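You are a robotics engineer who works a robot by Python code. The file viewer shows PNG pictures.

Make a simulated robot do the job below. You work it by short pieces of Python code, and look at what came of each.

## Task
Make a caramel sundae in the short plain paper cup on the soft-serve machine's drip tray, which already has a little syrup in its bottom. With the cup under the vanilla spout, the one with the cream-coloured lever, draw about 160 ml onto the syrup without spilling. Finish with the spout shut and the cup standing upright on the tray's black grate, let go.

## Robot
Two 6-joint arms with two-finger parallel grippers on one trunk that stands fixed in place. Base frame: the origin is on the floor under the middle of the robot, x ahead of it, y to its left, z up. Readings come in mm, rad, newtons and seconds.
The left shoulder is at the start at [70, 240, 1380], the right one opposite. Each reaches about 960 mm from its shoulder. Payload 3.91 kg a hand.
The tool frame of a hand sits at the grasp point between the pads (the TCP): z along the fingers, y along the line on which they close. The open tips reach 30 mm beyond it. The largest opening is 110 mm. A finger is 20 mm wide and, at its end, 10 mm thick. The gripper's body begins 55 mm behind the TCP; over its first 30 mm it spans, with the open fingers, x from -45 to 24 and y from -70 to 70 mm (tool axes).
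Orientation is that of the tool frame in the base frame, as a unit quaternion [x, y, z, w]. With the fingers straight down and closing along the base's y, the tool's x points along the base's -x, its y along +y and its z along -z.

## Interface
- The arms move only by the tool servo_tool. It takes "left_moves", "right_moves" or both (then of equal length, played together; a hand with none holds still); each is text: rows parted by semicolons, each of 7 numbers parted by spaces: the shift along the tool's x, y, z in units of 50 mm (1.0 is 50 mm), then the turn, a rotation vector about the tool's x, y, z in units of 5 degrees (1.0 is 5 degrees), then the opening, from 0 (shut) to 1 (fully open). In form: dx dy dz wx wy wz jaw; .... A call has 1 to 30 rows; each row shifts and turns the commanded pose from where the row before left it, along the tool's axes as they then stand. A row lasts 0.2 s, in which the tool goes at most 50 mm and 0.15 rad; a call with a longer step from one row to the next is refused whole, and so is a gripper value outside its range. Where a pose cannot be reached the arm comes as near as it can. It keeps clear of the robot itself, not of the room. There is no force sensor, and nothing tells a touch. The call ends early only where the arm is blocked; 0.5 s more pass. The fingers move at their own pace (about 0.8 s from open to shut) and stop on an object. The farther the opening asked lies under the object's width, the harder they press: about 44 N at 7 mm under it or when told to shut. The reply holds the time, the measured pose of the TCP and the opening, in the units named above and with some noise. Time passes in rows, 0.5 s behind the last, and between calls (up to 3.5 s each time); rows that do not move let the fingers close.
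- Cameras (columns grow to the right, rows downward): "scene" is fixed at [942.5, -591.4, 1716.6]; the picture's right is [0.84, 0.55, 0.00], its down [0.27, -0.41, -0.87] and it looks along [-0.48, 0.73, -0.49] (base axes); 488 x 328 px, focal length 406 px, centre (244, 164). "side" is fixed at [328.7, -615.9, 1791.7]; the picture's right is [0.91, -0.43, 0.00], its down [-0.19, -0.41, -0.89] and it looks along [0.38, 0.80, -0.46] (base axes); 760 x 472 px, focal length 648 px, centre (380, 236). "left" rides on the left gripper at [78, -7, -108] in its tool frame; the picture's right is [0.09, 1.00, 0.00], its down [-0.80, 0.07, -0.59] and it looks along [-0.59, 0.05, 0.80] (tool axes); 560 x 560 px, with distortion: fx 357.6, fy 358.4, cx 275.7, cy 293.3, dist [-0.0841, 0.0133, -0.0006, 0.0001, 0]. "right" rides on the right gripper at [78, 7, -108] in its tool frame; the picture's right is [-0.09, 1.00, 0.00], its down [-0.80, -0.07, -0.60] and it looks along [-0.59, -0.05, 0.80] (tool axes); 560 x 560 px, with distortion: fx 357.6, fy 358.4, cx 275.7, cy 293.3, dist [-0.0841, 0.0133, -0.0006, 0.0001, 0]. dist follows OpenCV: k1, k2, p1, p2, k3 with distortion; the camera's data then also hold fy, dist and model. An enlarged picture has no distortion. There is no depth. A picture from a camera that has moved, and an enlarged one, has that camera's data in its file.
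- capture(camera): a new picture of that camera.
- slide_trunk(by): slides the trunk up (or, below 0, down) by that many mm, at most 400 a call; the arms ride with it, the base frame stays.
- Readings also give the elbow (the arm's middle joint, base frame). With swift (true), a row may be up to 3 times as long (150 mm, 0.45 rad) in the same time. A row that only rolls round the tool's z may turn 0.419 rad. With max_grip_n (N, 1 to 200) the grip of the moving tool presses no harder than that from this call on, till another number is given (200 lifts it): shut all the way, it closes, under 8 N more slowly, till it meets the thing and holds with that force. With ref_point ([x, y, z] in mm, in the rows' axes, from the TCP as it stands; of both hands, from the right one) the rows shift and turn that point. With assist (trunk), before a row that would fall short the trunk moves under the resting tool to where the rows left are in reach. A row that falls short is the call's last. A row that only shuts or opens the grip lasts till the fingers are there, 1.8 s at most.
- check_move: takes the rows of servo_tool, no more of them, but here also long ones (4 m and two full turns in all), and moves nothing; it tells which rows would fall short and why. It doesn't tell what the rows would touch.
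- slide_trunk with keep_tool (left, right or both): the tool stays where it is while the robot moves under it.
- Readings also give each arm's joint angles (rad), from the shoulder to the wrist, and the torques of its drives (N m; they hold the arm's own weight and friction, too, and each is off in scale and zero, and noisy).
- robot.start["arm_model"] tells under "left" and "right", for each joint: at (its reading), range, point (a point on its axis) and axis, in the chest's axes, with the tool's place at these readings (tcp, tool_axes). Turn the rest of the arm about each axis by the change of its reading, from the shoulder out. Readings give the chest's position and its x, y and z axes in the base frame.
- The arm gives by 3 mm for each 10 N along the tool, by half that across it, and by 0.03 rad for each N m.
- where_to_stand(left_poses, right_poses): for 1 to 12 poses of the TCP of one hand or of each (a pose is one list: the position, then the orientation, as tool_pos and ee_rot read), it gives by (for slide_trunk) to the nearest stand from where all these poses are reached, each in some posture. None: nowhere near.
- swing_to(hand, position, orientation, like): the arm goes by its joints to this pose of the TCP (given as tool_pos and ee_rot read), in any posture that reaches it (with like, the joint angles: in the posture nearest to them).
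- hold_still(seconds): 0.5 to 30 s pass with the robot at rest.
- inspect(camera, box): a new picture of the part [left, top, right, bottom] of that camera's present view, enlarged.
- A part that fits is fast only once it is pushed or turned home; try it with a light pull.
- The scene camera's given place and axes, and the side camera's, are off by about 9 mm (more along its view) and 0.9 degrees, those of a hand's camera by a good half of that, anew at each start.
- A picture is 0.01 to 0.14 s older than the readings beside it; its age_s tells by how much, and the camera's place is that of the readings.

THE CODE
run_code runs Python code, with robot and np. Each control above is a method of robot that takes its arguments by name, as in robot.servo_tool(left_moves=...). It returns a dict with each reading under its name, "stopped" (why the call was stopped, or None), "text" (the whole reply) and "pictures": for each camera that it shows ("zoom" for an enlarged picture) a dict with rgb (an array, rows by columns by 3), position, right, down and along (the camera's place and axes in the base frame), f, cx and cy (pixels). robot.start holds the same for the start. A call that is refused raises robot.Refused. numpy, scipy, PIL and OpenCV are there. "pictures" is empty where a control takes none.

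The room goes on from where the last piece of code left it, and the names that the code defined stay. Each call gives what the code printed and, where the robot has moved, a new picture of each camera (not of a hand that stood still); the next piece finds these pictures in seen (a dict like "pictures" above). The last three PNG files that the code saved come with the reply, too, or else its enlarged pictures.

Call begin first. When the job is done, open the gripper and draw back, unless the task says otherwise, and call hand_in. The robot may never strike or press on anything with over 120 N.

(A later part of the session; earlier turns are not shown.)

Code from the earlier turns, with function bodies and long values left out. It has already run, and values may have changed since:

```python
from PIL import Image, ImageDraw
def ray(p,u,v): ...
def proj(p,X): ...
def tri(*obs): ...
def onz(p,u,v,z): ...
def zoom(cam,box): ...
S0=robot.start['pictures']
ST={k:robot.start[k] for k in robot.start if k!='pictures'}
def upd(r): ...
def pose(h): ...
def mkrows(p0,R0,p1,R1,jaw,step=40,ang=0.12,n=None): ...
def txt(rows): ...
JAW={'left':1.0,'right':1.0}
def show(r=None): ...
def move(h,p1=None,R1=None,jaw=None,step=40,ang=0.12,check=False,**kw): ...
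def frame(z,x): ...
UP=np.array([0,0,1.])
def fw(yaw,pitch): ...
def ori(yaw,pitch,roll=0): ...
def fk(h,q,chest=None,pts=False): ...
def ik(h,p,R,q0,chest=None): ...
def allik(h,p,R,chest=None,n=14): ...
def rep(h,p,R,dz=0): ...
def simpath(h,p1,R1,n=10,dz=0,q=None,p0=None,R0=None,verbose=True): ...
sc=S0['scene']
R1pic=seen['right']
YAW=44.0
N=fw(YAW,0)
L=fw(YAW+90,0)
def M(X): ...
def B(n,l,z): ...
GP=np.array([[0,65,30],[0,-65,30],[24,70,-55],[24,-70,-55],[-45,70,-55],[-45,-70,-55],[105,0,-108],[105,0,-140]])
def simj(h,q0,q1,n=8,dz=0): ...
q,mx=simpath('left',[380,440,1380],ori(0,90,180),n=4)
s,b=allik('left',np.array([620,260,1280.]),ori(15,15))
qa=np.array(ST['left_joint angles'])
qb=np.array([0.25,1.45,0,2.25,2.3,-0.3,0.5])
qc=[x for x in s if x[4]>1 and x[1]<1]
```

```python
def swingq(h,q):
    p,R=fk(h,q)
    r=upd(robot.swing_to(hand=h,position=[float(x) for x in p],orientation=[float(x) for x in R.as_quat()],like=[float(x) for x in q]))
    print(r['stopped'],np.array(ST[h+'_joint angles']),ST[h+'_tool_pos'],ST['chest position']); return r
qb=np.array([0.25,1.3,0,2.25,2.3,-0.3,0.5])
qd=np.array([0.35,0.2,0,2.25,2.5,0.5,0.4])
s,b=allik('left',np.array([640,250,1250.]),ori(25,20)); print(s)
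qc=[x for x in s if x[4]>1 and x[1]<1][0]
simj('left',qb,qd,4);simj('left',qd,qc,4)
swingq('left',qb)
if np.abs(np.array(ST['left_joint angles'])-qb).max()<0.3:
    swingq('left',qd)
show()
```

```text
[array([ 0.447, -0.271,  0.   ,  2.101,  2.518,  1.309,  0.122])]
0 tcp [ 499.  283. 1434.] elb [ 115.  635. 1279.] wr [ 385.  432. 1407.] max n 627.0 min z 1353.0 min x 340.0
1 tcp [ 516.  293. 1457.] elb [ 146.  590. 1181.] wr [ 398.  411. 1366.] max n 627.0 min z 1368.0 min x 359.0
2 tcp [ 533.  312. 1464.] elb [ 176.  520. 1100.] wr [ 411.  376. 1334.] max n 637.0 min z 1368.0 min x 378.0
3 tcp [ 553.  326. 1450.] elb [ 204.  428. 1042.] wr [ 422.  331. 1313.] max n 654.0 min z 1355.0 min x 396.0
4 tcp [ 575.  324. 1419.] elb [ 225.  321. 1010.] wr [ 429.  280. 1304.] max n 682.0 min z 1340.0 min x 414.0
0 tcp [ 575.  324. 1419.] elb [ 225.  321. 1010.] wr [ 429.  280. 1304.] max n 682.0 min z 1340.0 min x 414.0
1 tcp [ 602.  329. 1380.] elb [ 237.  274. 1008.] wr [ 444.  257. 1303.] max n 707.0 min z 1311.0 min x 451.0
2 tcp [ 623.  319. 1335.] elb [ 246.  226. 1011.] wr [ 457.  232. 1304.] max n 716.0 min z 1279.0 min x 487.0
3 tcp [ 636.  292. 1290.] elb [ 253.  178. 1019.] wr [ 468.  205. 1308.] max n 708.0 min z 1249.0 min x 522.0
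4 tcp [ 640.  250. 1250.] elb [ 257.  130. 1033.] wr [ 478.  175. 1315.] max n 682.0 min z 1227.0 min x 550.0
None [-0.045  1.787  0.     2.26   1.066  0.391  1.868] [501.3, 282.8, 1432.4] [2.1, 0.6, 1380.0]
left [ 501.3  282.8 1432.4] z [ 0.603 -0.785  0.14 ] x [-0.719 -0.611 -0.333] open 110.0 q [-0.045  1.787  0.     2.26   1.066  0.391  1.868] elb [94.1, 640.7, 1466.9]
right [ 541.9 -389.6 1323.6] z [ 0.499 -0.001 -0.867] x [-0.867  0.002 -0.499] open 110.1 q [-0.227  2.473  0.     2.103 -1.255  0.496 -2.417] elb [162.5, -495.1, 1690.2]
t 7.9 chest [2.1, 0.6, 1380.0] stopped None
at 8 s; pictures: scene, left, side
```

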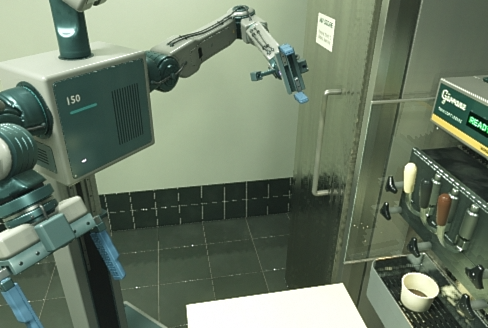

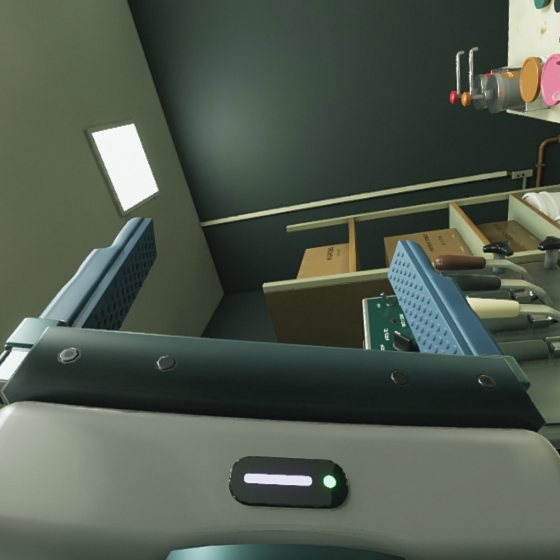

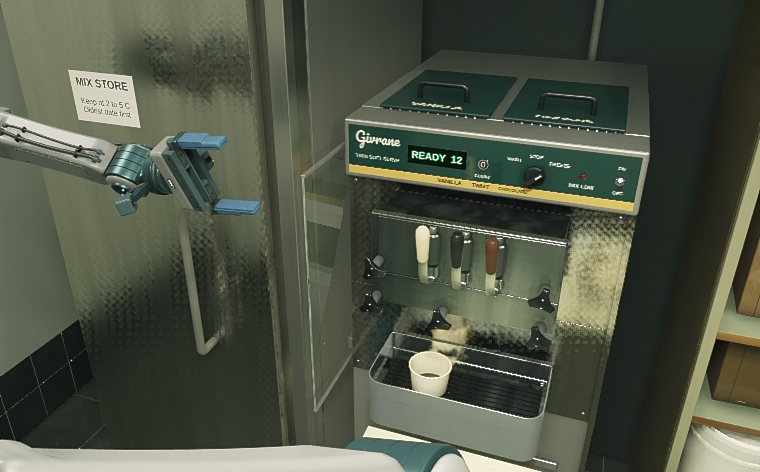

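```python
qa=np.array(ST['left_joint angles'])
qd=np.array([0.35,0.1,0,2.25,2.3,0.6,0.6])
simj('left',qa,qd,6);print()
simj('left',qa,[0.35,0.1,0,2.25,2.3-np.pi,-0.6,0.6-np.pi],6)
qd=np.array([0.35,0.1,0,2.3,2.6,0.5,0.6])
print();simj('left',qa,qd,6)
```

```text
0 tcp [ 496.  283. 1436.] elb [  93.  641. 1468.] wr [ 381.  432. 1409.] max n 624.0 min z 1355.0 min x 336.0
1 tcp [ 497.  314. 1460.] elb [  90.  649. 1354.] wr [ 380.  437. 1374.] max n 635.0 min z 1370.0 min x 344.0
2 tcp [ 501.  347. 1469.] elb [ 101.  626. 1244.] wr [ 385.  426. 1341.] max n 645.0 min z 1377.0 min x 355.0
3 tcp [ 509.  374. 1462.] elb [ 125.  572. 1146.] wr [ 395.  400. 1313.] max n 651.0 min z 1368.0 min x 368.0
4 tcp [ 524.  385. 1444.] elb [ 159.  492. 1069.] wr [ 408.  362. 1296.] max n 665.0 min z 1353.0 min x 384.0
5 tcp [ 546.  373. 1421.] elb [ 195.  393. 1021.] wr [ 421.  314. 1291.] max n 684.0 min z 1340.0 min x 400.0
6 tcp [ 570.  335. 1406.] elb [ 228.  281. 1004.] wr [ 431.  260. 1302.] max n 686.0 min z 1336.0 min x 415.0

0 tcp [ 496.  283. 1436.] elb [  93.  641. 1468.] wr [ 381.  432. 1409.] max n 624.0 min z 1355.0 min x 336.0
1 tcp [ 503.  297. 1415.] elb [  90.  649. 1354.] wr [ 380.  437. 1374.] max n 651.0 min z 1288.0 min x 401.0
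2 tcp [ 520.  307. 1401.] elb [ 101.  626. 1244.] wr [ 385.  426. 1341.] max n 655.0 min z 1271.0 min x 426.0
3 tcp [ 543.  315. 1396.] elb [ 125.  572. 1146.] wr [ 395.  400. 1313.] max n 683.0 min z 1306.0 min x 457.0
4 tcp [ 562.  323. 1399.] elb [ 159.  492. 1069.] wr [ 407.  362. 1296.] max n 683.0 min z 1299.0 min x 448.0
5 tcp [ 573.  331. 1404.] elb [ 195.  393. 1021.] wr [ 421.  314. 1291.] max n 711.0 min z 1311.0 min x 402.0
6 tcp [ 570.  335. 1406.] elb [ 228.  281. 1004.] wr [ 431.  260. 1302.] max n 686.0 min z 1336.0 min x 415.0

0 tcp [ 496.  283. 1436.] elb [  93.  641. 1468.] wr [ 381.  432. 1409.] max n 624.0 min z 1355.0 min x 336.0
1 tcp [ 498.  313. 1458.] elb [  90.  649. 1354.] wr [ 378.  434. 1375.] max n 631.0 min z 1369.0 min x 341.0
2 tcp [ 503.  343. 1465.] elb [ 101.  626. 1244.] wr [ 381.  421. 1342.] max n 635.0 min z 1372.0 min x 349.0
3 tcp [ 513.  364. 1457.] elb [ 125.  572. 1146.] wr [ 389.  395. 1317.] max n 653.0 min z 1361.0 min x 358.0
4 tcp [ 528.  365. 1441.] elb [ 159.  492. 1069.] wr [ 399.  356. 1301.] max n 668.0 min z 1351.0 min x 369.0
5 tcp [ 546.  344. 1427.] elb [ 195.  393. 1021.] wr [ 409.  310. 1299.] max n 678.0 min z 1350.0 min x 380.0
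6 tcp [ 562.  300. 1426.] elb [ 228.  281. 1004.] wr [ 416.  259. 1311.] max n 670.0 min z 1347.0 min x 389.0
at 8 s; pictures: none, as the robot has not moved
```

```python
swingq('left',np.array([0.35,0.1,0,2.25,2.3,0.6,0.6]))
q,mx=simpath('left',[640,240,1260],ori(30,15),n=6)
print(mx)
if mx<1: move('left',[640,240,1260],ori(30,15))
show()
```

```text
Traceback (most recent call last):
  File "code14", line 2, in <module>
    swingq('left',np.array([0.35,0.1,0,2.25,2.3,0.6,0.6]))
    ~~~~~~^^^^^^^^^^^^^^^^^^^^^^^^^^^^^^^^^^^^^^^^^^^^^^^^
  File "code12", line 4, in swingq
    r=upd(robot.swing_to(hand=h,position=[float(x) for x in p],orientation=[float(x) for x in R.as_quat()],like=[float(x) for x in q]))
          ~~~~~~~~~~~~~~^^^^^^^^^^^^^^^^^^^^^^^^^^^^^^^^^^^^^^^^^^^^^^^^^^^^^^^^^^^^^^^^^^^^^^^^^^^^^^^^^^^^^^^^^^^^^^^^^^^^^^^^^^^^^^
Refused: it found no way there; nothing moved
at 8 s; pictures: scene, side
```

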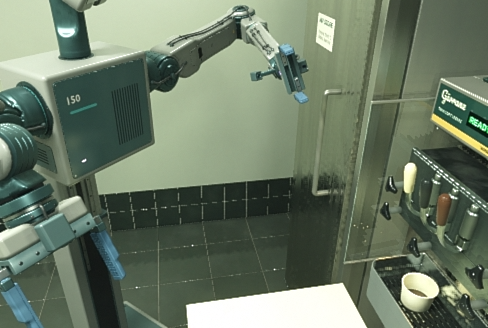

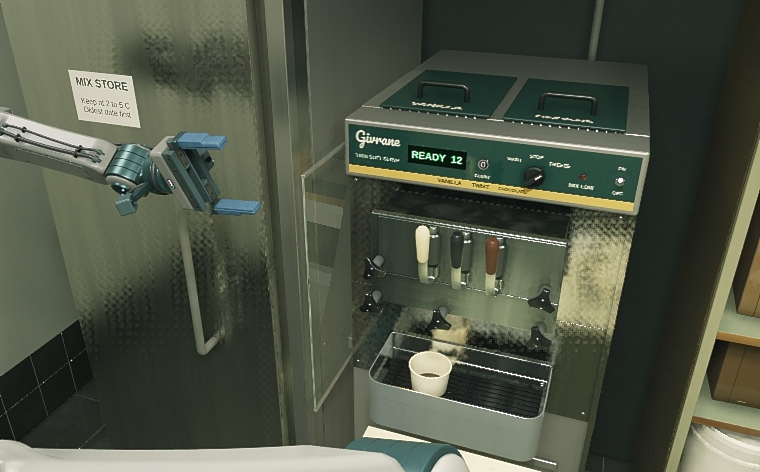

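```python
for q in ([0.35,0.1,0,2.25,2.3,0.6,0.6],[0.3,0.8,0,2.2,1.6,0.5,1.3],[0.4,0.4,0,2.1,2.0,0.6,0.9]):
    p,R=fk('left',q);print(q,p)
    print(robot.where_to_stand(left_poses=[[float(x) for x in list(p)+list(R.as_quat())]])['text'])
    move('left',p,R,check=True)
move('left',[640,240,1260],ori(30,15),check=True)
```

```text
[0.35, 0.1, 0, 2.25, 2.3, 0.6, 0.6] [ 570.259  335.417 1406.447]
by: 0.0
left hand would fall short: row 11, 12, 13, 14, 15, 16 (row 11: joint 2, 5 at its end (1 is at the shoulder); short by 5.0 mm and 0.105 rad; another posture of the arm reaches the last pose; with assist the robot looks for a place from which the rows are in reach)
[0.3, 0.8, 0, 2.2, 1.6, 0.5, 1.3] [ 512.801  388.504 1500.126]
by: 0.0
every row is in reach
[0.4, 0.4, 0, 2.1, 2.0, 0.6, 0.9] [ 587.157  409.837 1436.184]
by: 0.0
left hand would fall short: row 11, 12, 13, 14 (row 11: joint 5 at its end (1 is at the shoulder); short by 10.0 mm and 0.122 rad; another posture of the arm reaches the last pose; with assist the robot looks for a place from which the rows are in reach)
left hand would fall short: row 8, 9, 10, 11, 12, 13, 14, 15, 16, 17, 18, 19, 20 (row 8: joint 2 at its end (1 is at the shoulder); short by 13.0 mm and 0.122 rad; the last pose is in reach with the trunk moved by -200.0 mm; with assist the robot looks for a place from which the rows are in reach)
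at 8 s; pictures: scene, side
```

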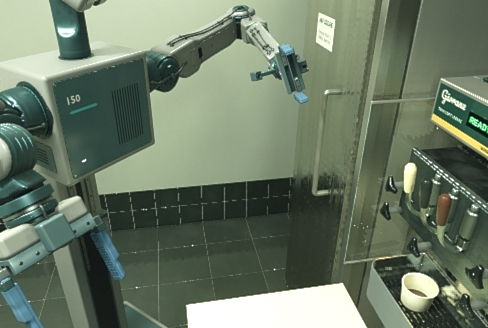

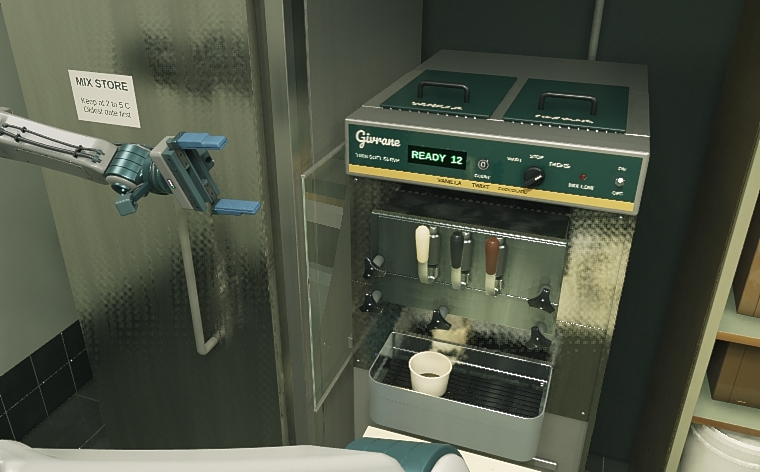

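```python
for q in ([0.35,0.4,0,2.2,2.0,0.5,0.9],[0.3,0.7,0,2.2,1.8,0.4,1.1],[0.2,1.0,0,2.2,1.6,0.4,1.3]):
    simj('left',np.array(ST['left_joint angles']),q,3)
    try:
        swingq('left',np.array(q)); break
    except robot.Refused as e: print(q,e)
show()
```

```text
0 tcp [ 496.  283. 1436.] elb [  93.  641. 1468.] wr [ 381.  432. 1409.] max n 624.0 min z 1355.0 min x 336.0
1 tcp [ 504.  340. 1473.] elb [  98.  638. 1283.] wr [ 387.  436. 1359.] max n 649.0 min z 1381.0 min x 355.0
2 tcp [ 521.  381. 1471.] elb [ 146.  551. 1125.] wr [ 410.  398. 1318.] max n 662.0 min z 1377.0 min x 382.0
3 tcp [ 555.  374. 1449.] elb [ 217.  400. 1033.] wr [ 440.  324. 1306.] max n 688.0 min z 1367.0 min x 411.0
[0.35, 0.4, 0, 2.2, 2.0, 0.5, 0.9] it found no way there; nothing moved
0 tcp [ 496.  283. 1436.] elb [  93.  641. 1468.] wr [ 381.  432. 1409.] max n 624.0 min z 1355.0 min x 336.0
1 tcp [ 505.  328. 1470.] elb [  93.  646. 1322.] wr [ 385.  440. 1373.] max n 647.0 min z 1379.0 min x 353.0
2 tcp [ 516.  365. 1479.] elb [ 125.  598. 1188.] wr [ 401.  422. 1340.] max n 661.0 min z 1387.0 min x 373.0
3 tcp [ 537.  376. 1474.] elb [ 181.  504. 1087.] wr [ 426.  378. 1320.] max n 670.0 min z 1382.0 min x 396.0
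[0.3, 0.7, 0, 2.2, 1.8, 0.4, 1.1] it found no way there; nothing moved
0 tcp [ 496.  283. 1436.] elb [  93.  641. 1468.] wr [ 381.  432. 1409.] max n 624.0 min z 1355.0 min x 336.0
1 tcp [ 504.  318. 1462.] elb [  90.  650. 1362.] wr [ 384.  442. 1383.] max n 644.0 min z 1372.0 min x 350.0
2 tcp [ 513.  351. 1475.] elb [ 104.  631. 1259.] wr [ 393.  439. 1356.] max n 661.0 min z 1383.0 min x 365.0
3 tcp [ 525.  375. 1474.] elb [ 133.  585. 1167.] wr [ 408.  421. 1331.] max n 671.0 min z 1381.0 min x 383.0
[0.2, 1.0, 0, 2.2, 1.6, 0.4, 1.3] it found no way there; nothing moved
left [ 501.3  282.8 1432.4] z [ 0.603 -0.785  0.14 ] x [-0.719 -0.611 -0.333] open 110.0 q [-0.045  1.787  0.     2.26   1.066  0.391  1.868] elb [94.1, 640.7, 1466.9]
right [ 541.9 -389.6 1323.6] z [ 0.499 -0.001 -0.867] x [-0.867  0.002 -0.499] open 110.1 q [-0.227  2.473  0.     2.103 -1.255  0.496 -2.417] elb [162.5, -495.1, 1690.2]
t 7.9 chest [2.1, 0.6, 1380.0] stopped None
at 8 s; pictures: scene, side
```

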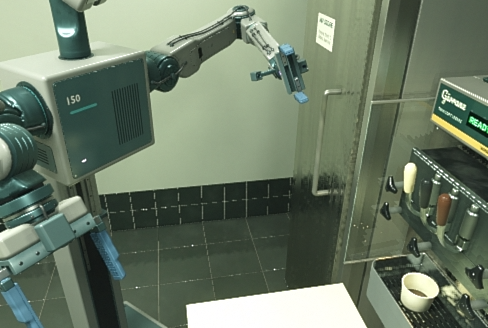

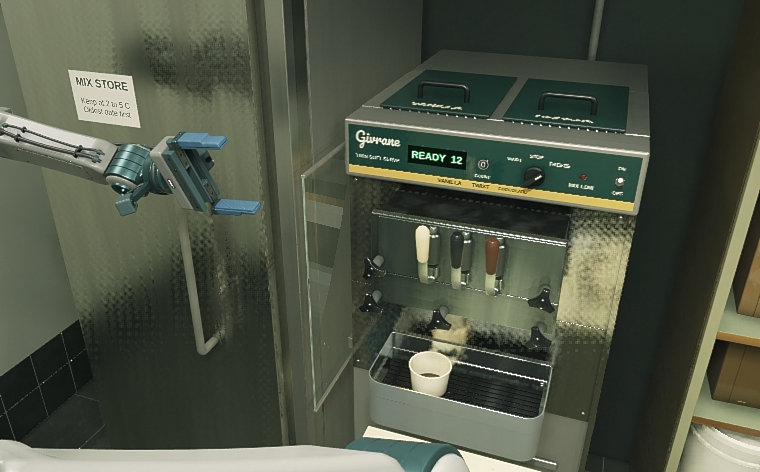

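```python
done=False
for q in ([0.0,1.2,0,2.26,1.066,0.39,1.868],[-0.1,1.0,0,2.2,1.066,0.0,1.868],[0.0,0.5,0,2.0,1.5,-0.6,1.4],[0.1,0.2,0,1.9,2.5,0.5,0.5]):
    q=np.array(q);p,R=fk('left',q)
    print(q);simj('left',np.array(ST['left_joint angles']),q,3)
    try:
        swingq('left',q); break
    except robot.Refused as e: print(e)
show()
```

```text
[0.    1.2   0.    2.26  1.066 0.39  1.868]
0 tcp [ 496.  283. 1436.] elb [  93.  641. 1468.] wr [ 381.  432. 1409.] max n 624.0 min z 1355.0 min x 336.0
1 tcp [ 495.  297. 1432.] elb [  89.  650. 1388.] wr [ 380.  437. 1375.] max n 624.0 min z 1346.0 min x 335.0
2 tcp [ 494.  308. 1427.] elb [  88.  644. 1309.] wr [ 379.  434. 1342.] max n 622.0 min z 1338.0 min x 335.0
3 tcp [ 493.  317. 1419.] elb [  89.  622. 1232.] wr [ 380.  423. 1310.] max n 619.0 min z 1328.0 min x 336.0
it found no way there; nothing moved
[-0.1    1.     0.     2.2    1.066  0.     1.868]
0 tcp [ 496.  283. 1436.] elb [  93.  641. 1468.] wr [ 381.  432. 1409.] max n 624.0 min z 1355.0 min x 336.0
1 tcp [ 515.  312. 1392.] elb [  88.  650. 1360.] wr [ 383.  442. 1352.] max n 640.0 min z 1309.0 min x 347.0
2 tcp [ 529.  328. 1338.] elb [  79.  631. 1255.] wr [ 382.  439. 1292.] max n 647.0 min z 1253.0 min x 356.0
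3 tcp [ 538.  326. 1278.] elb [  67.  585. 1158.] wr [ 379.  420. 1233.] max n 659.0 min z 1187.0 min x 363.0
None [-0.771  2.114  0.     2.211  1.817  1.192  1.614] [536.8, 326.4, 1277.2] [1.2, 0.8, 1378.9]
left [ 536.8  326.4 1277.2] z [ 0.834 -0.499  0.238] x [-0.552 -0.775  0.308] open 110.0 q [-0.771  2.114  0.     2.211  1.817  1.192  1.614] elb [231.5, 590.3, 1517.9]
right [ 541.8 -389.8 1323.7] z [ 0.499 -0.001 -0.867] x [-0.867  0.002 -0.499] open 110.1 q [-0.225  2.471  0.     2.105 -1.257  0.497 -2.417] elb [160.9, -495.0, 1690.2]
t 10.4 chest [1.2, 0.8, 1378.9] stopped None
at 10 s; pictures: scene, left, side
```

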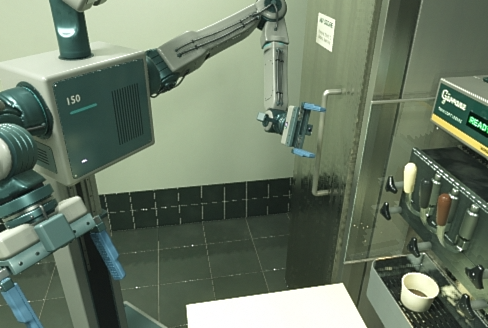

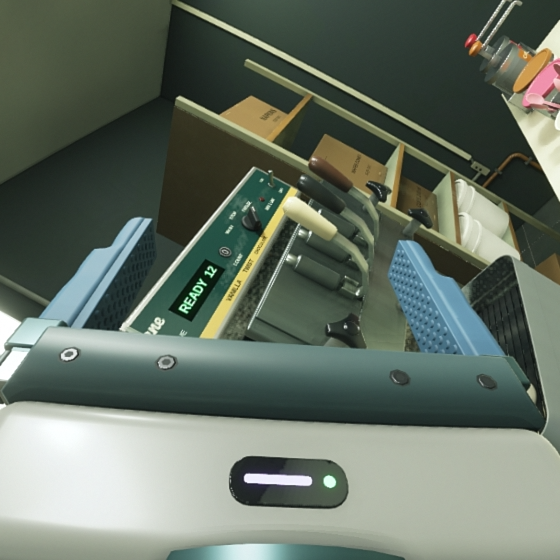

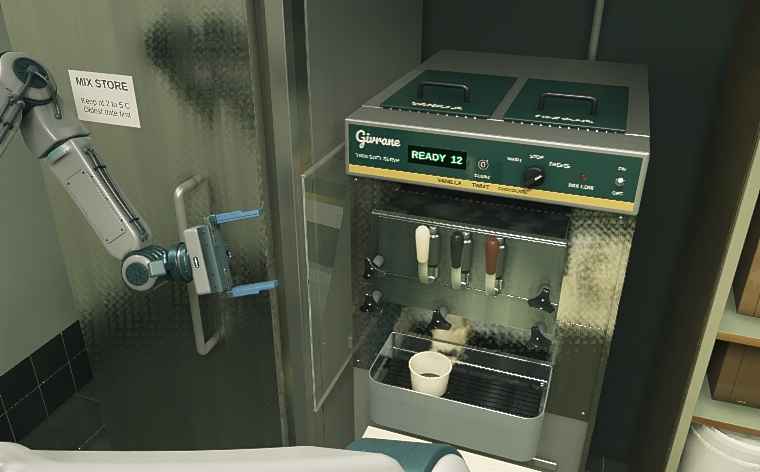

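```python
qa=np.array(ST['left_joint angles'])
pt=np.array([650,260,1250.]);Rt=ori(10,0,30)
s,b=allik('left',pt,Rt);print(s)
for q in s: simj('left',qa,q,6);print()
print(robot.where_to_stand(left_poses=[[float(x) for x in list(pt)+list(Rt.as_quat())]])['text'])
print(proj(sc,[[88,650,1380],[88,750,1380]]))
```

```text
[array([ 0.301, -0.055,  0.   ,  2.113, -0.255, -0.85 ,  2.735])]
0 tcp [ 532.  326. 1279.] elb [ 230.  591. 1518.] wr [ 374.  421. 1234.] max n 655.0 min z 1188.0 min x 358.0
1 tcp [ 506.  344. 1282.] elb [ 126.  644. 1430.] wr [ 359.  453. 1231.] max n 657.0 min z 1189.0 min x 331.0
2 tcp [ 498.  347. 1263.] elb [  57.  644. 1304.] wr [ 352.  458. 1212.] max n 655.0 min z 1170.0 min x 323.0
3 tcp [ 520.  340. 1237.] elb [  38.  592. 1169.] wr [ 362.  434. 1190.] max n 659.0 min z 1144.0 min x 345.0
4 tcp [ 566.  325. 1222.] elb [  70.  494. 1057.] wr [ 390.  383. 1180.] max n 669.0 min z 1129.0 min x 397.0
5 tcp [ 616.  301. 1227.] elb [136. 364. 994.] wr [ 429.  312. 1197.] max n 699.0 min z 1137.0 min x 463.0
6 tcp [ 650.  260. 1250.] elb [209. 218. 995.] wr [ 463.  227. 1250.] max n 705.0 min z 1176.0 min x 521.0

by: 0.0
[[235.5    40.386]
 [250.315  35.397]]
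at 10 s; pictures: scene, side
```

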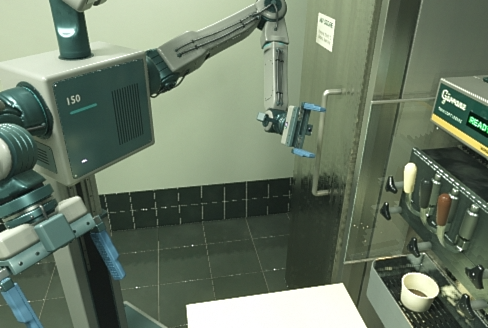

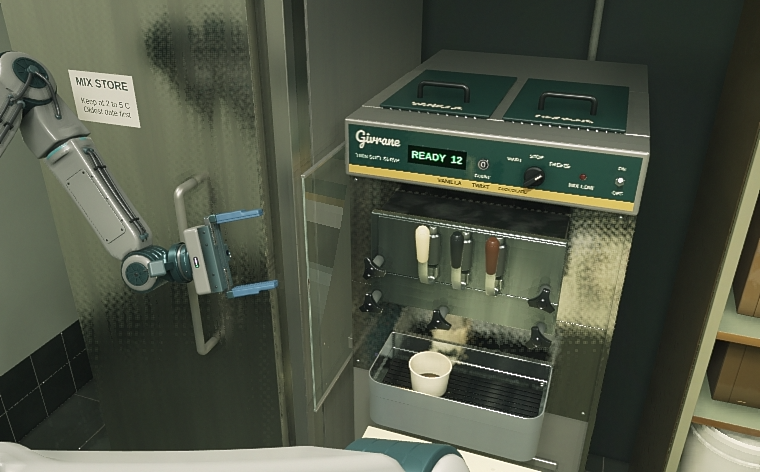

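```python
def trysw(h,p,R,like=None):
    kw={} if like is None else dict(like=[float(x) for x in like])
    try:
        r=upd(robot.swing_to(hand=h,position=[float(x) for x in p],orientation=[float(x) for x in R.as_quat()],**kw)); print('ok',r['stopped']); return True
    except robot.Refused as e:
        print('refused',e); return False
ok=trysw('left',pt,Rt,s[0]) or trysw('left',pt,Rt)
show()
```

```text
refused it found no way there; nothing moved
refused it found no way there; nothing moved
left [ 536.8  326.4 1277.2] z [ 0.834 -0.499  0.238] x [-0.552 -0.775  0.308] open 110.0 q [-0.771  2.114  0.     2.211  1.817  1.192  1.614] elb [231.5, 590.3, 1517.9]
right [ 541.8 -389.8 1323.7] z [ 0.499 -0.001 -0.867] x [-0.867  0.002 -0.499] open 110.1 q [-0.225  2.471  0.     2.105 -1.257  0.497 -2.417] elb [160.9, -495.0, 1690.2]
t 10.4 chest [1.2, 0.8, 1378.9] stopped None
at 10 s; pictures: scene, side
```

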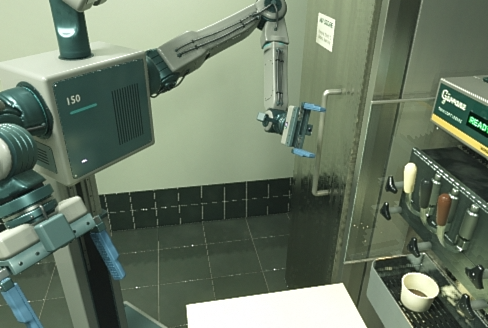

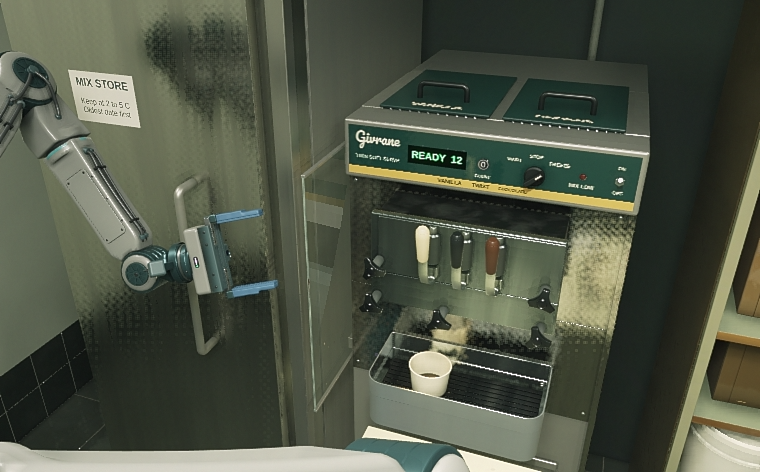

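```python
def jrows(h,q1,n=None,dy=0,jaw=None,q0=None):
    if q0 is None: q0=np.array(ST[h+'_joint angles'])
    q1=np.array(q1,float)
    if jaw is None: jaw=JAW[h]
    if n is None: n=int(np.ceil(np.abs(q1-q0).max()/0.06))
    ps=[fk(h,q0+(q1-q0)*i/n) for i in range(n+1)]
    ps=[(p+np.array([0,dy*min(1,i/3),0]),R) for i,(p,R) in enumerate(ps)]
    rows=[]
    for (pa,Ra),(pb,Rb) in zip(ps[:-1],ps[1:]): rows+=mkrows(pa,Ra,pb,Rb,jaw,n=1)
    return rows
def jmove(h,q1,**kw):
    rows=jrows(h,q1,**kw)
    for i in range(0,len(rows),30):
        r=upd(robot.servo_tool(**{h+'_moves':txt(rows[i:i+30])}))
        if r['stopped']: print('STOPPED',r['stopped']);break
    print('q',np.array(ST[h+'_joint angles']),'tcp',ST[h+'_tool_pos'],'elb',ST[h+'_elbow'],'chest',ST['chest position'])
    return r
q1=[0.1,1.75,0,2.2,1.8,0.7,1.3]
simj('left',qa,q1,4)
print(robot.check_move(left_moves=txt(jrows('left',q1)))['text'])
r=jmove('left',q1);print(r['text'])
```

```text
0 tcp [ 532.  326. 1279.] elb [ 230.  591. 1518.] wr [ 374.  421. 1234.] max n 655.0 min z 1188.0 min x 358.0
1 tcp [ 544.  340. 1354.] elb [ 179.  609. 1521.] wr [ 390.  431. 1290.] max n 663.0 min z 1263.0 min x 373.0
2 tcp [ 543.  352. 1428.] elb [ 135.  624. 1510.] wr [ 397.  439. 1345.] max n 671.0 min z 1339.0 min x 380.0
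3 tcp [ 531.  361. 1500.] elb [ 101.  636. 1486.] wr [ 395.  446. 1398.] max n 680.0 min z 1410.0 min x 380.0
4 tcp [ 508.  368. 1569.] elb [  81.  644. 1454.] wr [ 386.  451. 1450.] max n 679.0 min z 1462.0 min x 373.0
every row is in reach
q [0.096 1.759 0.    2.203 1.819 0.707 1.295] tcp [513.8, 368.4, 1567.2] elb [81.5, 642.4, 1456.8] chest [0.7, 1.0, 1378.9]
time: 14.0
left_tool_pos: [513.8, 368.4, 1567.2]
left_ee_rot: [0.162, -0.403, 0.741, -0.512]
left_opening: 110.0
left_joint angles: [0.096, 1.759, 0.0, 2.203, 1.819, 0.707, 1.295]
left_joint torques: [8.66, 16.48, 0.48, -2.47, -0.08, 0.66, -0.05]
left_elbow: [81.5, 642.4, 1456.8]
right_tool_pos: [541.9, -389.6, 1323.6]
right_ee_rot: [0.001, 0.966, 0.0, 0.258]
right_opening: 110.1
right_joint angles: [-0.227, 2.473, 0.0, 2.103, -1.255, 0.496, -2.419]
right_joint torques: [12.76, 18.04, -1.29, -8.06, 0.14, -0.3, 0.03]
right_elbow: [161.3, -496.5, 1688.4]
left joints allow a turn about the tool's z of: [4.189, -1.571]
trunk travel left (down, up): [-875.0, 65.0]
chest position: [0.7, 1.0, 1378.9]
chest axes: [[1.0, 0.0, -0.002], [0.0, 1.0, -0.0005], [0.002, 0.0005, 1.0]]
at 14 s; pictures: scene, left, side
```

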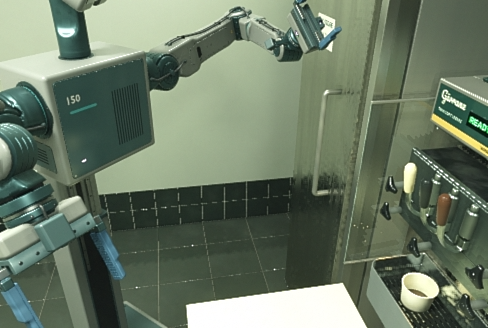

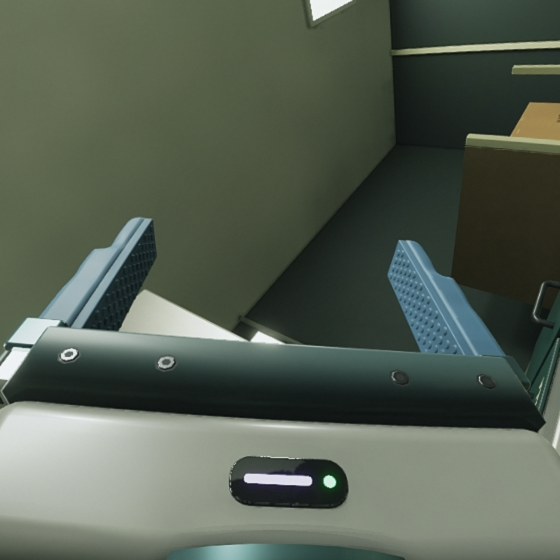

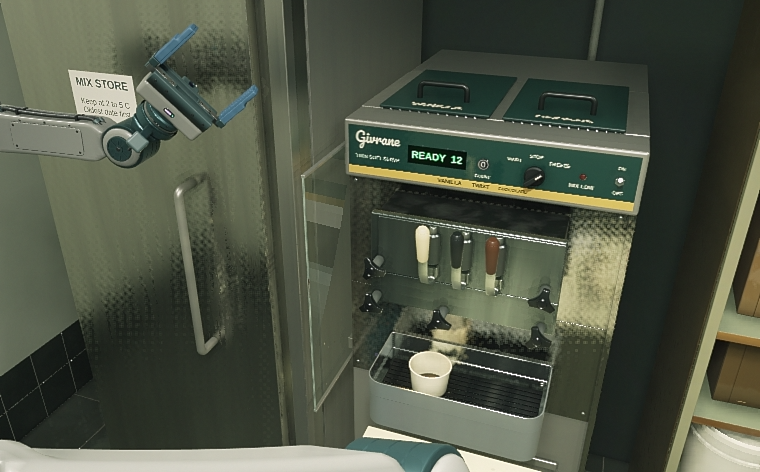

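```python
qa=np.array(ST['left_joint angles'])
cands={}
for dq1 in (-0.3,-0.1,0.0):
  for dy in (0,1.5):
    qm=qa.copy();qm[0]+=dq1;qm[1]=1.2
    qe=np.array([0.2,0.1,0,2.1,2.3,0.5,0.6])
    rows=jrows('left',qm,n=14,dy=dy)+jrows('left',qe,q0=qm,n=16)
    cands[(dq1,dy)]=qm
    print(dq1,dy,robot.check_move(left_moves=txt(rows))['text'])
```

```text
-0.3 0 every row is in reach
-0.3 1.5 left hand would fall short: row 5 (row 5: the arm can't take that pose from this posture; short by 10.0 mm and 0.017 rad; another posture of the arm reaches the last pose; with assist the robot looks for a place from which the rows are in reach)
-0.1 0 every row is in reach
-0.1 1.5 every row is in reach
0.0 0 every row is in reach
0.0 1.5 every row is in reach
at 14 s; pictures: scene, side
```

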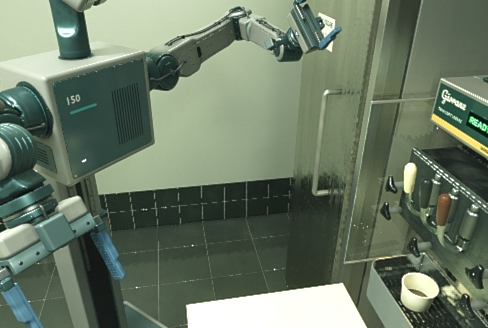

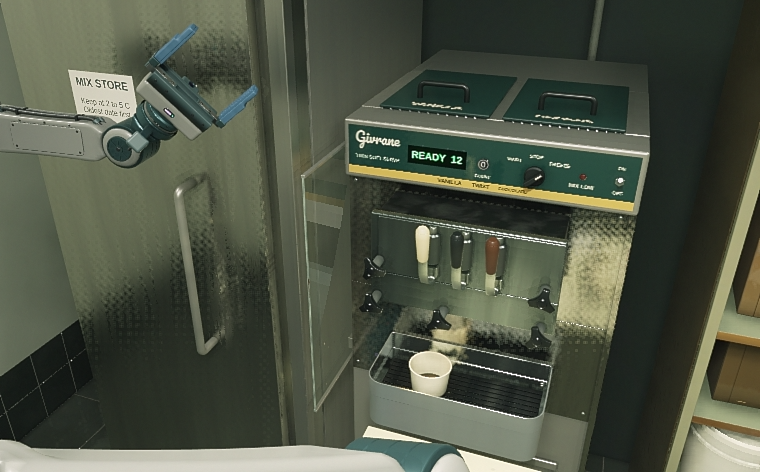

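```python
r=jmove('left',cands[(-0.1,0)],n=14,dy=0.7);print(r['text'])
```

```text
q [0.007 1.199 0.    2.194 1.815 0.698 1.295] tcp [533.5, 428.4, 1432.4] elb [92.7, 621.4, 1229.0] chest [2.6, 0.6, 1376.3]
time: 17.3
left_tool_pos: [533.5, 428.4, 1432.4]
left_ee_rot: [0.324, -0.211, 0.82, -0.422]
left_opening: 110.0
left_joint angles: [0.007, 1.199, 0.0, 2.194, 1.815, 0.698, 1.295]
left_joint torques: [9.15, 15.36, 0.56, 2.65, -0.33, 0.47, -0.03]
left_elbow: [92.7, 621.4, 1229.0]
right_tool_pos: [542.1, -389.6, 1323.6]
right_ee_rot: [0.001, 0.966, 0.0, 0.258]
right_opening: 110.1
right_joint angles: [-0.222, 2.475, 0.0, 2.101, -1.241, 0.499, -2.429]
right_joint torques: [13.85, 17.07, -1.19, -7.68, 0.09, -0.27, 0.08]
right_elbow: [162.4, -490.6, 1689.3]
left joints allow a turn about the tool's z of: [4.189, -1.571]
trunk travel left (down, up): [-875.0, 65.0]
chest position: [2.6, 0.6, 1376.3]
chest axes: [[1.0, 0.0, -0.0021], [0.0, 1.0, -0.0005], [0.0021, 0.0005, 1.0]]
at 17 s; pictures: scene, left, side
```

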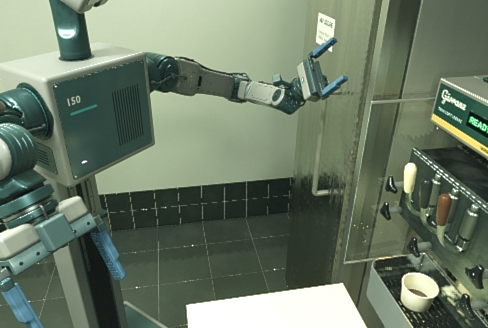

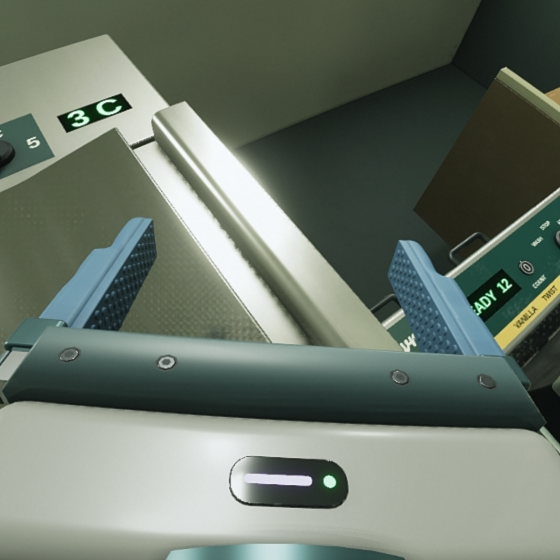

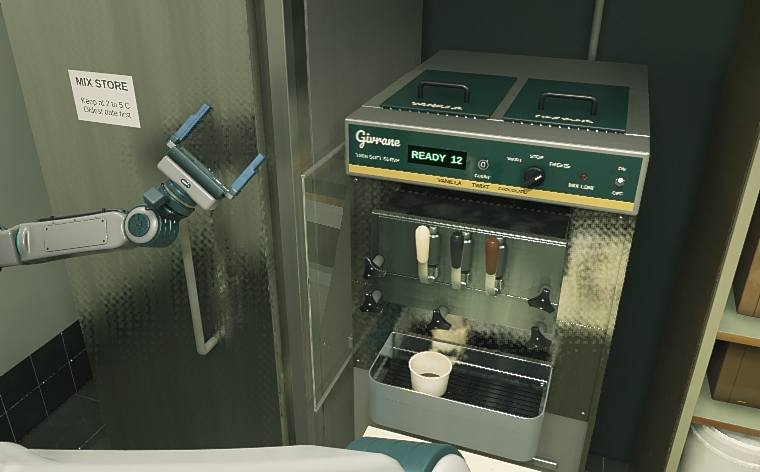

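```python
qa=np.array(ST['left_joint angles'])
qe=np.array([0.25,0.05,0,2.1,2.4,0.55,0.5])
simj('left',qa,qe,5)
r=jmove('left',qe)
s,b=allik('left',np.array([660,270,1230.]),ori(25,10));print(s)
q,mx=simpath('left',[660,270,1230.],ori(25,10),n=5)
move('left',[660,270,1230.],ori(25,10),check=True)
```

```text
0 tcp [ 529.  428. 1434.] elb [  91.  622. 1228.] wr [ 394.  442. 1301.] max n 693.0 min z 1336.0 min x 384.0
1 tcp [ 543.  444. 1397.] elb [ 102.  578. 1146.] wr [ 404.  423. 1270.] max n 719.0 min z 1300.0 min x 402.0
2 tcp [ 561.  440. 1358.] elb [ 121.  516. 1078.] wr [ 416.  394. 1244.] max n 737.0 min z 1264.0 min x 421.0
3 tcp [ 582.  417. 1323.] elb [ 144.  440. 1026.] wr [ 431.  354. 1226.] max n 743.0 min z 1236.0 min x 441.0
4 tcp [ 605.  375. 1298.] elb [168. 353. 995.] wr [ 447.  306. 1219.] max n 738.0 min z 1221.0 min x 459.0
5 tcp [ 626.  319. 1289.] elb [190. 261. 985.] wr [ 461.  252. 1224.] max n 721.0 min z 1222.0 min x 474.0
q [0.25  0.049 0.    2.107 2.405 0.557 0.496] tcp [628.0, 315.6, 1287.5] elb [191.4, 261.1, 983.5] chest [2.8, -1.4, 1376.5]
[array([ 0.374, -0.18 ,  0.   ,  2.042,  2.53 ,  1.047,  0.244]), array([ 0.374, -0.18 ,  0.   ,  2.042, -0.611, -1.048, -2.898])]
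1 [ 0.269 -0.013  0.     2.097  2.465  0.645  0.398] 0.0 elb [198. 233. 988.] wr [ 464.  235. 1231.]
2 [ 0.29  -0.065  0.     2.093  2.505  0.743  0.328] 0.0 elb [206. 212. 991.] wr [ 468.  222. 1238.]
3 [ 0.315 -0.11   0.     2.083  2.524  0.844  0.283] 0.0 elb [215. 194. 996.] wr [ 474.  211. 1247.]
4 [ 0.343 -0.149  0.     2.066  2.53   0.945  0.256] 0.0 elb [ 225.  178. 1002.] wr [ 481.  200. 1255.]
5 [ 0.374 -0.18   0.     2.042  2.53   1.047  0.244] 0.0 elb [ 235.  165. 1009.] wr [ 490.  191. 1263.]
every row is in reach
at 22 s; pictures: scene, left, side
```

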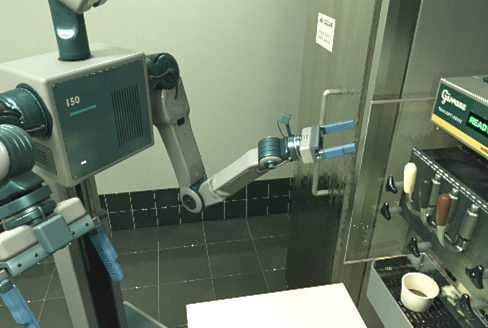

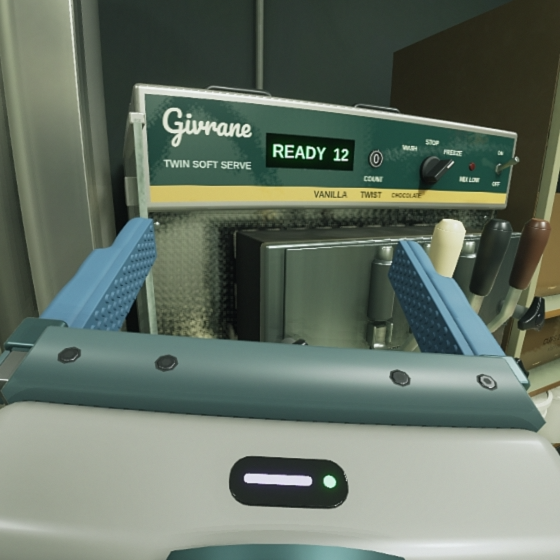

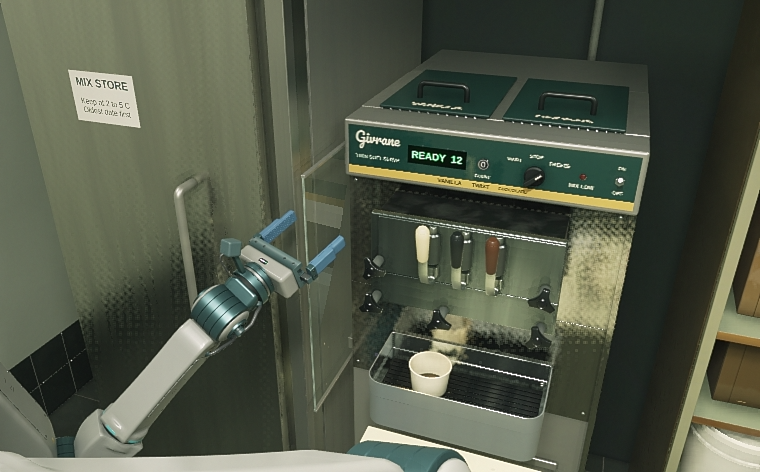

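```python
V={'v0':seen['left']}
def snap(name,cam='left'):
    robot.hold_still(seconds=0.5)
    r=upd(robot.capture(camera=cam)); V[name]=r['pictures'][cam]; V[name]['pose']=pose(cam) if cam in('left','right') else None
    return V[name]
def save(name,p,scale=1,crop=None):
    im=Image.fromarray(np.array(p['rgb'] if isinstance(p,dict) else p,np.uint8))
    if crop: im=im.crop(crop)
    if scale!=1: im=im.resize((int(im.width*scale),int(im.height*scale)),Image.BICUBIC)
    im.save(name+'.png')
move('left',[670,260,1170.],ori(25,0));snap('v1');save('v1',V['v1'])
q,mx=simpath('left',[700,260,1020.],ori(25,-5),n=4)
show()
```

```text
left at [ 669.2  261.  1170.2] err [-0.8  1.   0.2] angerr [-0.009 -0.334 -0.267] open 110.0
1 [ 0.209 -0.17   0.     1.824  2.184  0.57   0.679] 0.0 elb [173. 169. 986.] wr [ 504.  181. 1128.]
2 [ 0.193 -0.155  0.     1.724  1.998  0.498  0.903] 0.0 elb [167. 175. 984.] wr [ 512.  181. 1086.]
3 [ 0.188 -0.141  0.     1.612  1.756  0.454  1.18 ] 0.0 elb [165. 181. 982.] wr [ 520.  180. 1045.]
4 [ 0.196 -0.128  0.     1.487  1.48   0.446  1.491] 0.0 elb [168. 186. 982.] wr [ 528.  180. 1003.]
left [ 669.2  261.  1170.2] z [0.908 0.418 0.005] x [-0.006  0.     1.   ] open 110.0 q [ 0.232 -0.187  0.     1.925  2.325  0.663  0.494] elb [184.6, 163.9, 991.0]
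right [ 542.8 -392.6 1323.6] z [ 0.5    0.001 -0.866] x [-0.866  0.002 -0.5  ] open 110.1 q [-0.22   2.475  0.     2.103 -1.243  0.499 -2.428] elb [160.5, -494.8, 1684.3]
t 24.2 chest [2.7, -1.3, 1376.5] stopped None
at 25 s; pictures: scene, left, side, v1.png
```

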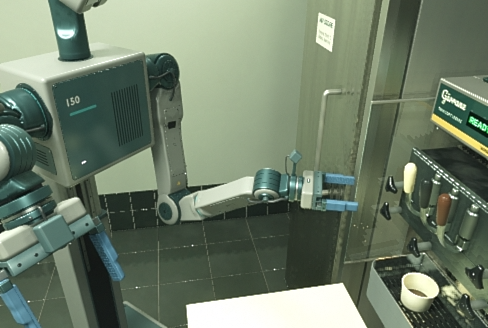

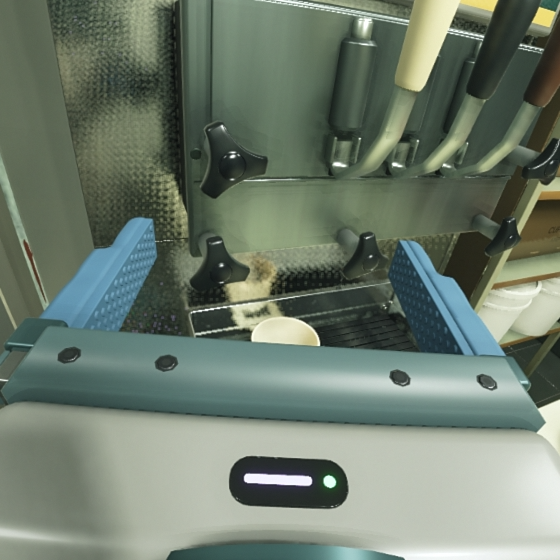

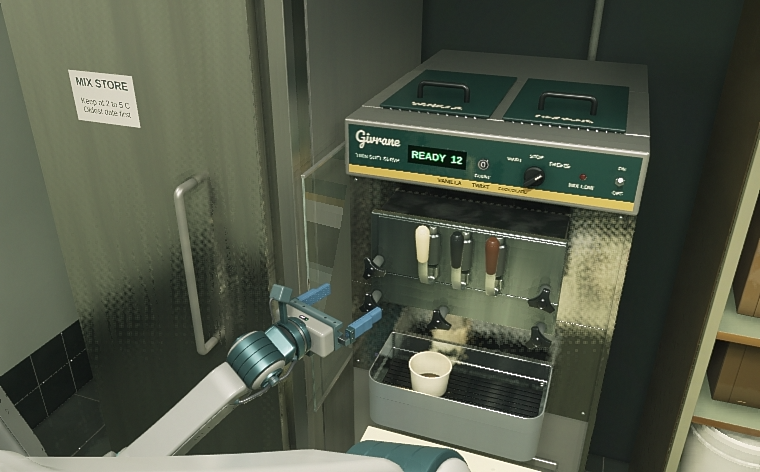

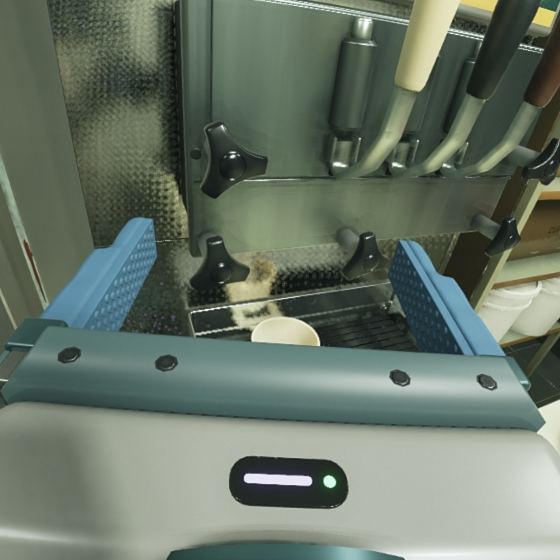

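```python
move('left',[700,260,1050.],ori(25,0));snap('v2');save('v2',V['v2'])
q,mx=simpath('left',[700,230,1015.],ori(12,-5,90),n=4)
if mx<1:
    move('left',[700,230,1015.],ori(12,-5,90));snap('v3')
show()
```

```text
left at [ 700.5  260.5 1055.9] err [0.5 0.5 5.9] angerr [-0.097  0.062 -0.092] open 110.0
1 [ 0.197 -0.139  0.     1.576  1.763  0.42   0.802] 0.0 elb [169. 182. 983.] wr [ 525.  180. 1036.]
2 [ 0.183 -0.13   0.     1.547  1.619  0.348  0.571] 0.0 elb [163. 186. 981.] wr [ 522.  182. 1018.]
3 [ 0.171 -0.118  0.     1.529  1.535  0.28   0.283] 0.0 elb [159. 190. 980.] wr [ 518.  186. 1006.]
4 [ 0.161 -0.108  0.     1.521  1.565  0.215 -0.121] 0.0 elb [155. 195. 978.] wr [515. 191. 998.]
left at [ 701.6  232.6 1009.3] err [ 1.6  2.6 -5.7] angerr [0.205 0.123 0.133] open 110.0
left [ 701.6  232.6 1009.3] z [0.974 0.209 0.086] x [ 0.21  -0.978 -0.004] open 110.0 q [ 0.159 -0.103  0.     1.515  1.525  0.215 -0.08 ] elb [156.0, 199.8, 976.4]
right [ 542.8 -392.6 1323.6] z [ 0.499  0.001 -0.867] x [-0.867  0.002 -0.499] open 110.1 q [-0.22   2.475  0.     2.103 -1.243  0.501 -2.428] elb [160.5, -494.8, 1684.3]
t 29.9 chest [2.7, -1.2, 1376.5] stopped None
at 30 s; pictures: scene, left, side, v2.png
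```

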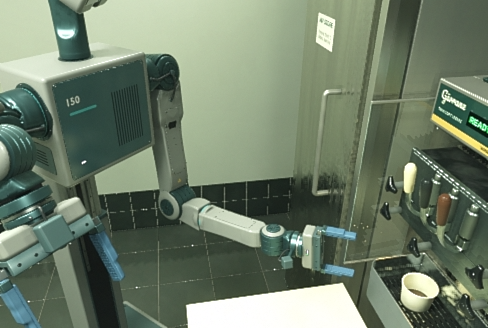

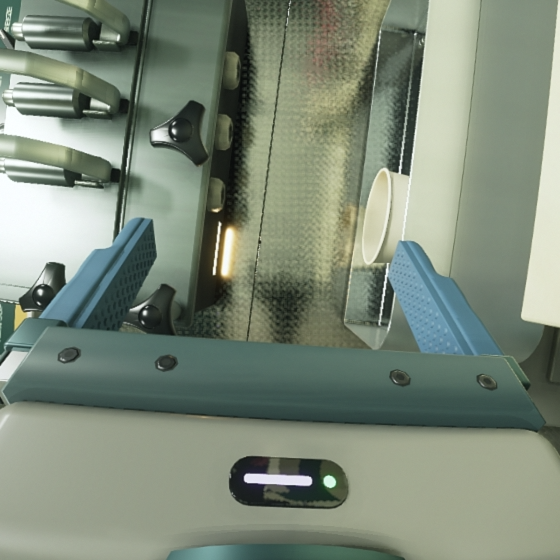

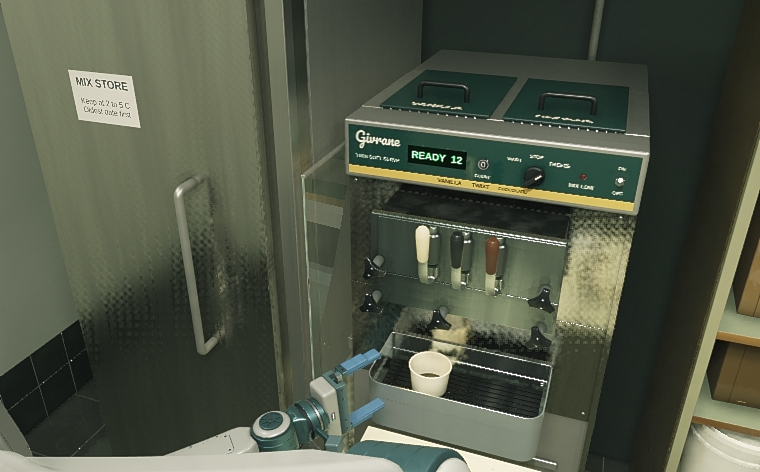

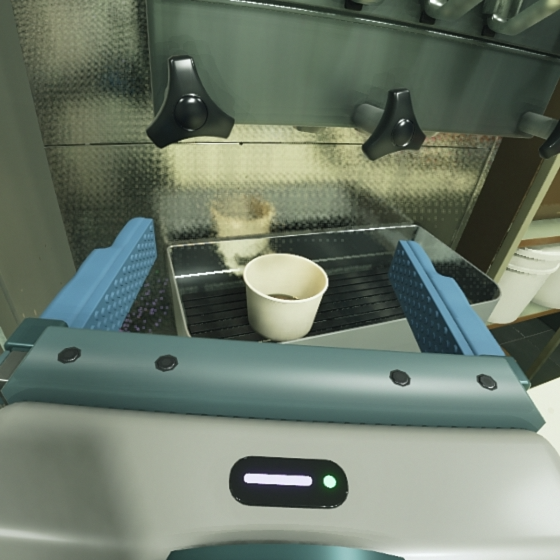

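```python
def snap(name,cam='left'):
    upd(robot.hold_still(seconds=0.5))
    r=upd(robot.capture(camera=cam)); V[name]=r['pictures'][cam]; V[name]['pose']=pose(cam) if cam in('left','right') else None
    return V[name]
def settle(t=0.5): return upd(robot.hold_still(seconds=t))
def zs(name,cam,box):
    V[name]=zoom(cam,box); return V[name]
settle();print(pose('left')[0])
zs('z3a','left',[150,40,350,240]);zs('z3b','left',[300,140,460,300])
r=robot.capture(camera='left');print(r.keys())
```

```text
[ 701.8  232.3 1009.4]
dict_keys(['stopped', 'text', 'taken', 'pictures'])
at 31 s; pictures: scene, side, 082_zoom.png, 083_zoom.png
```

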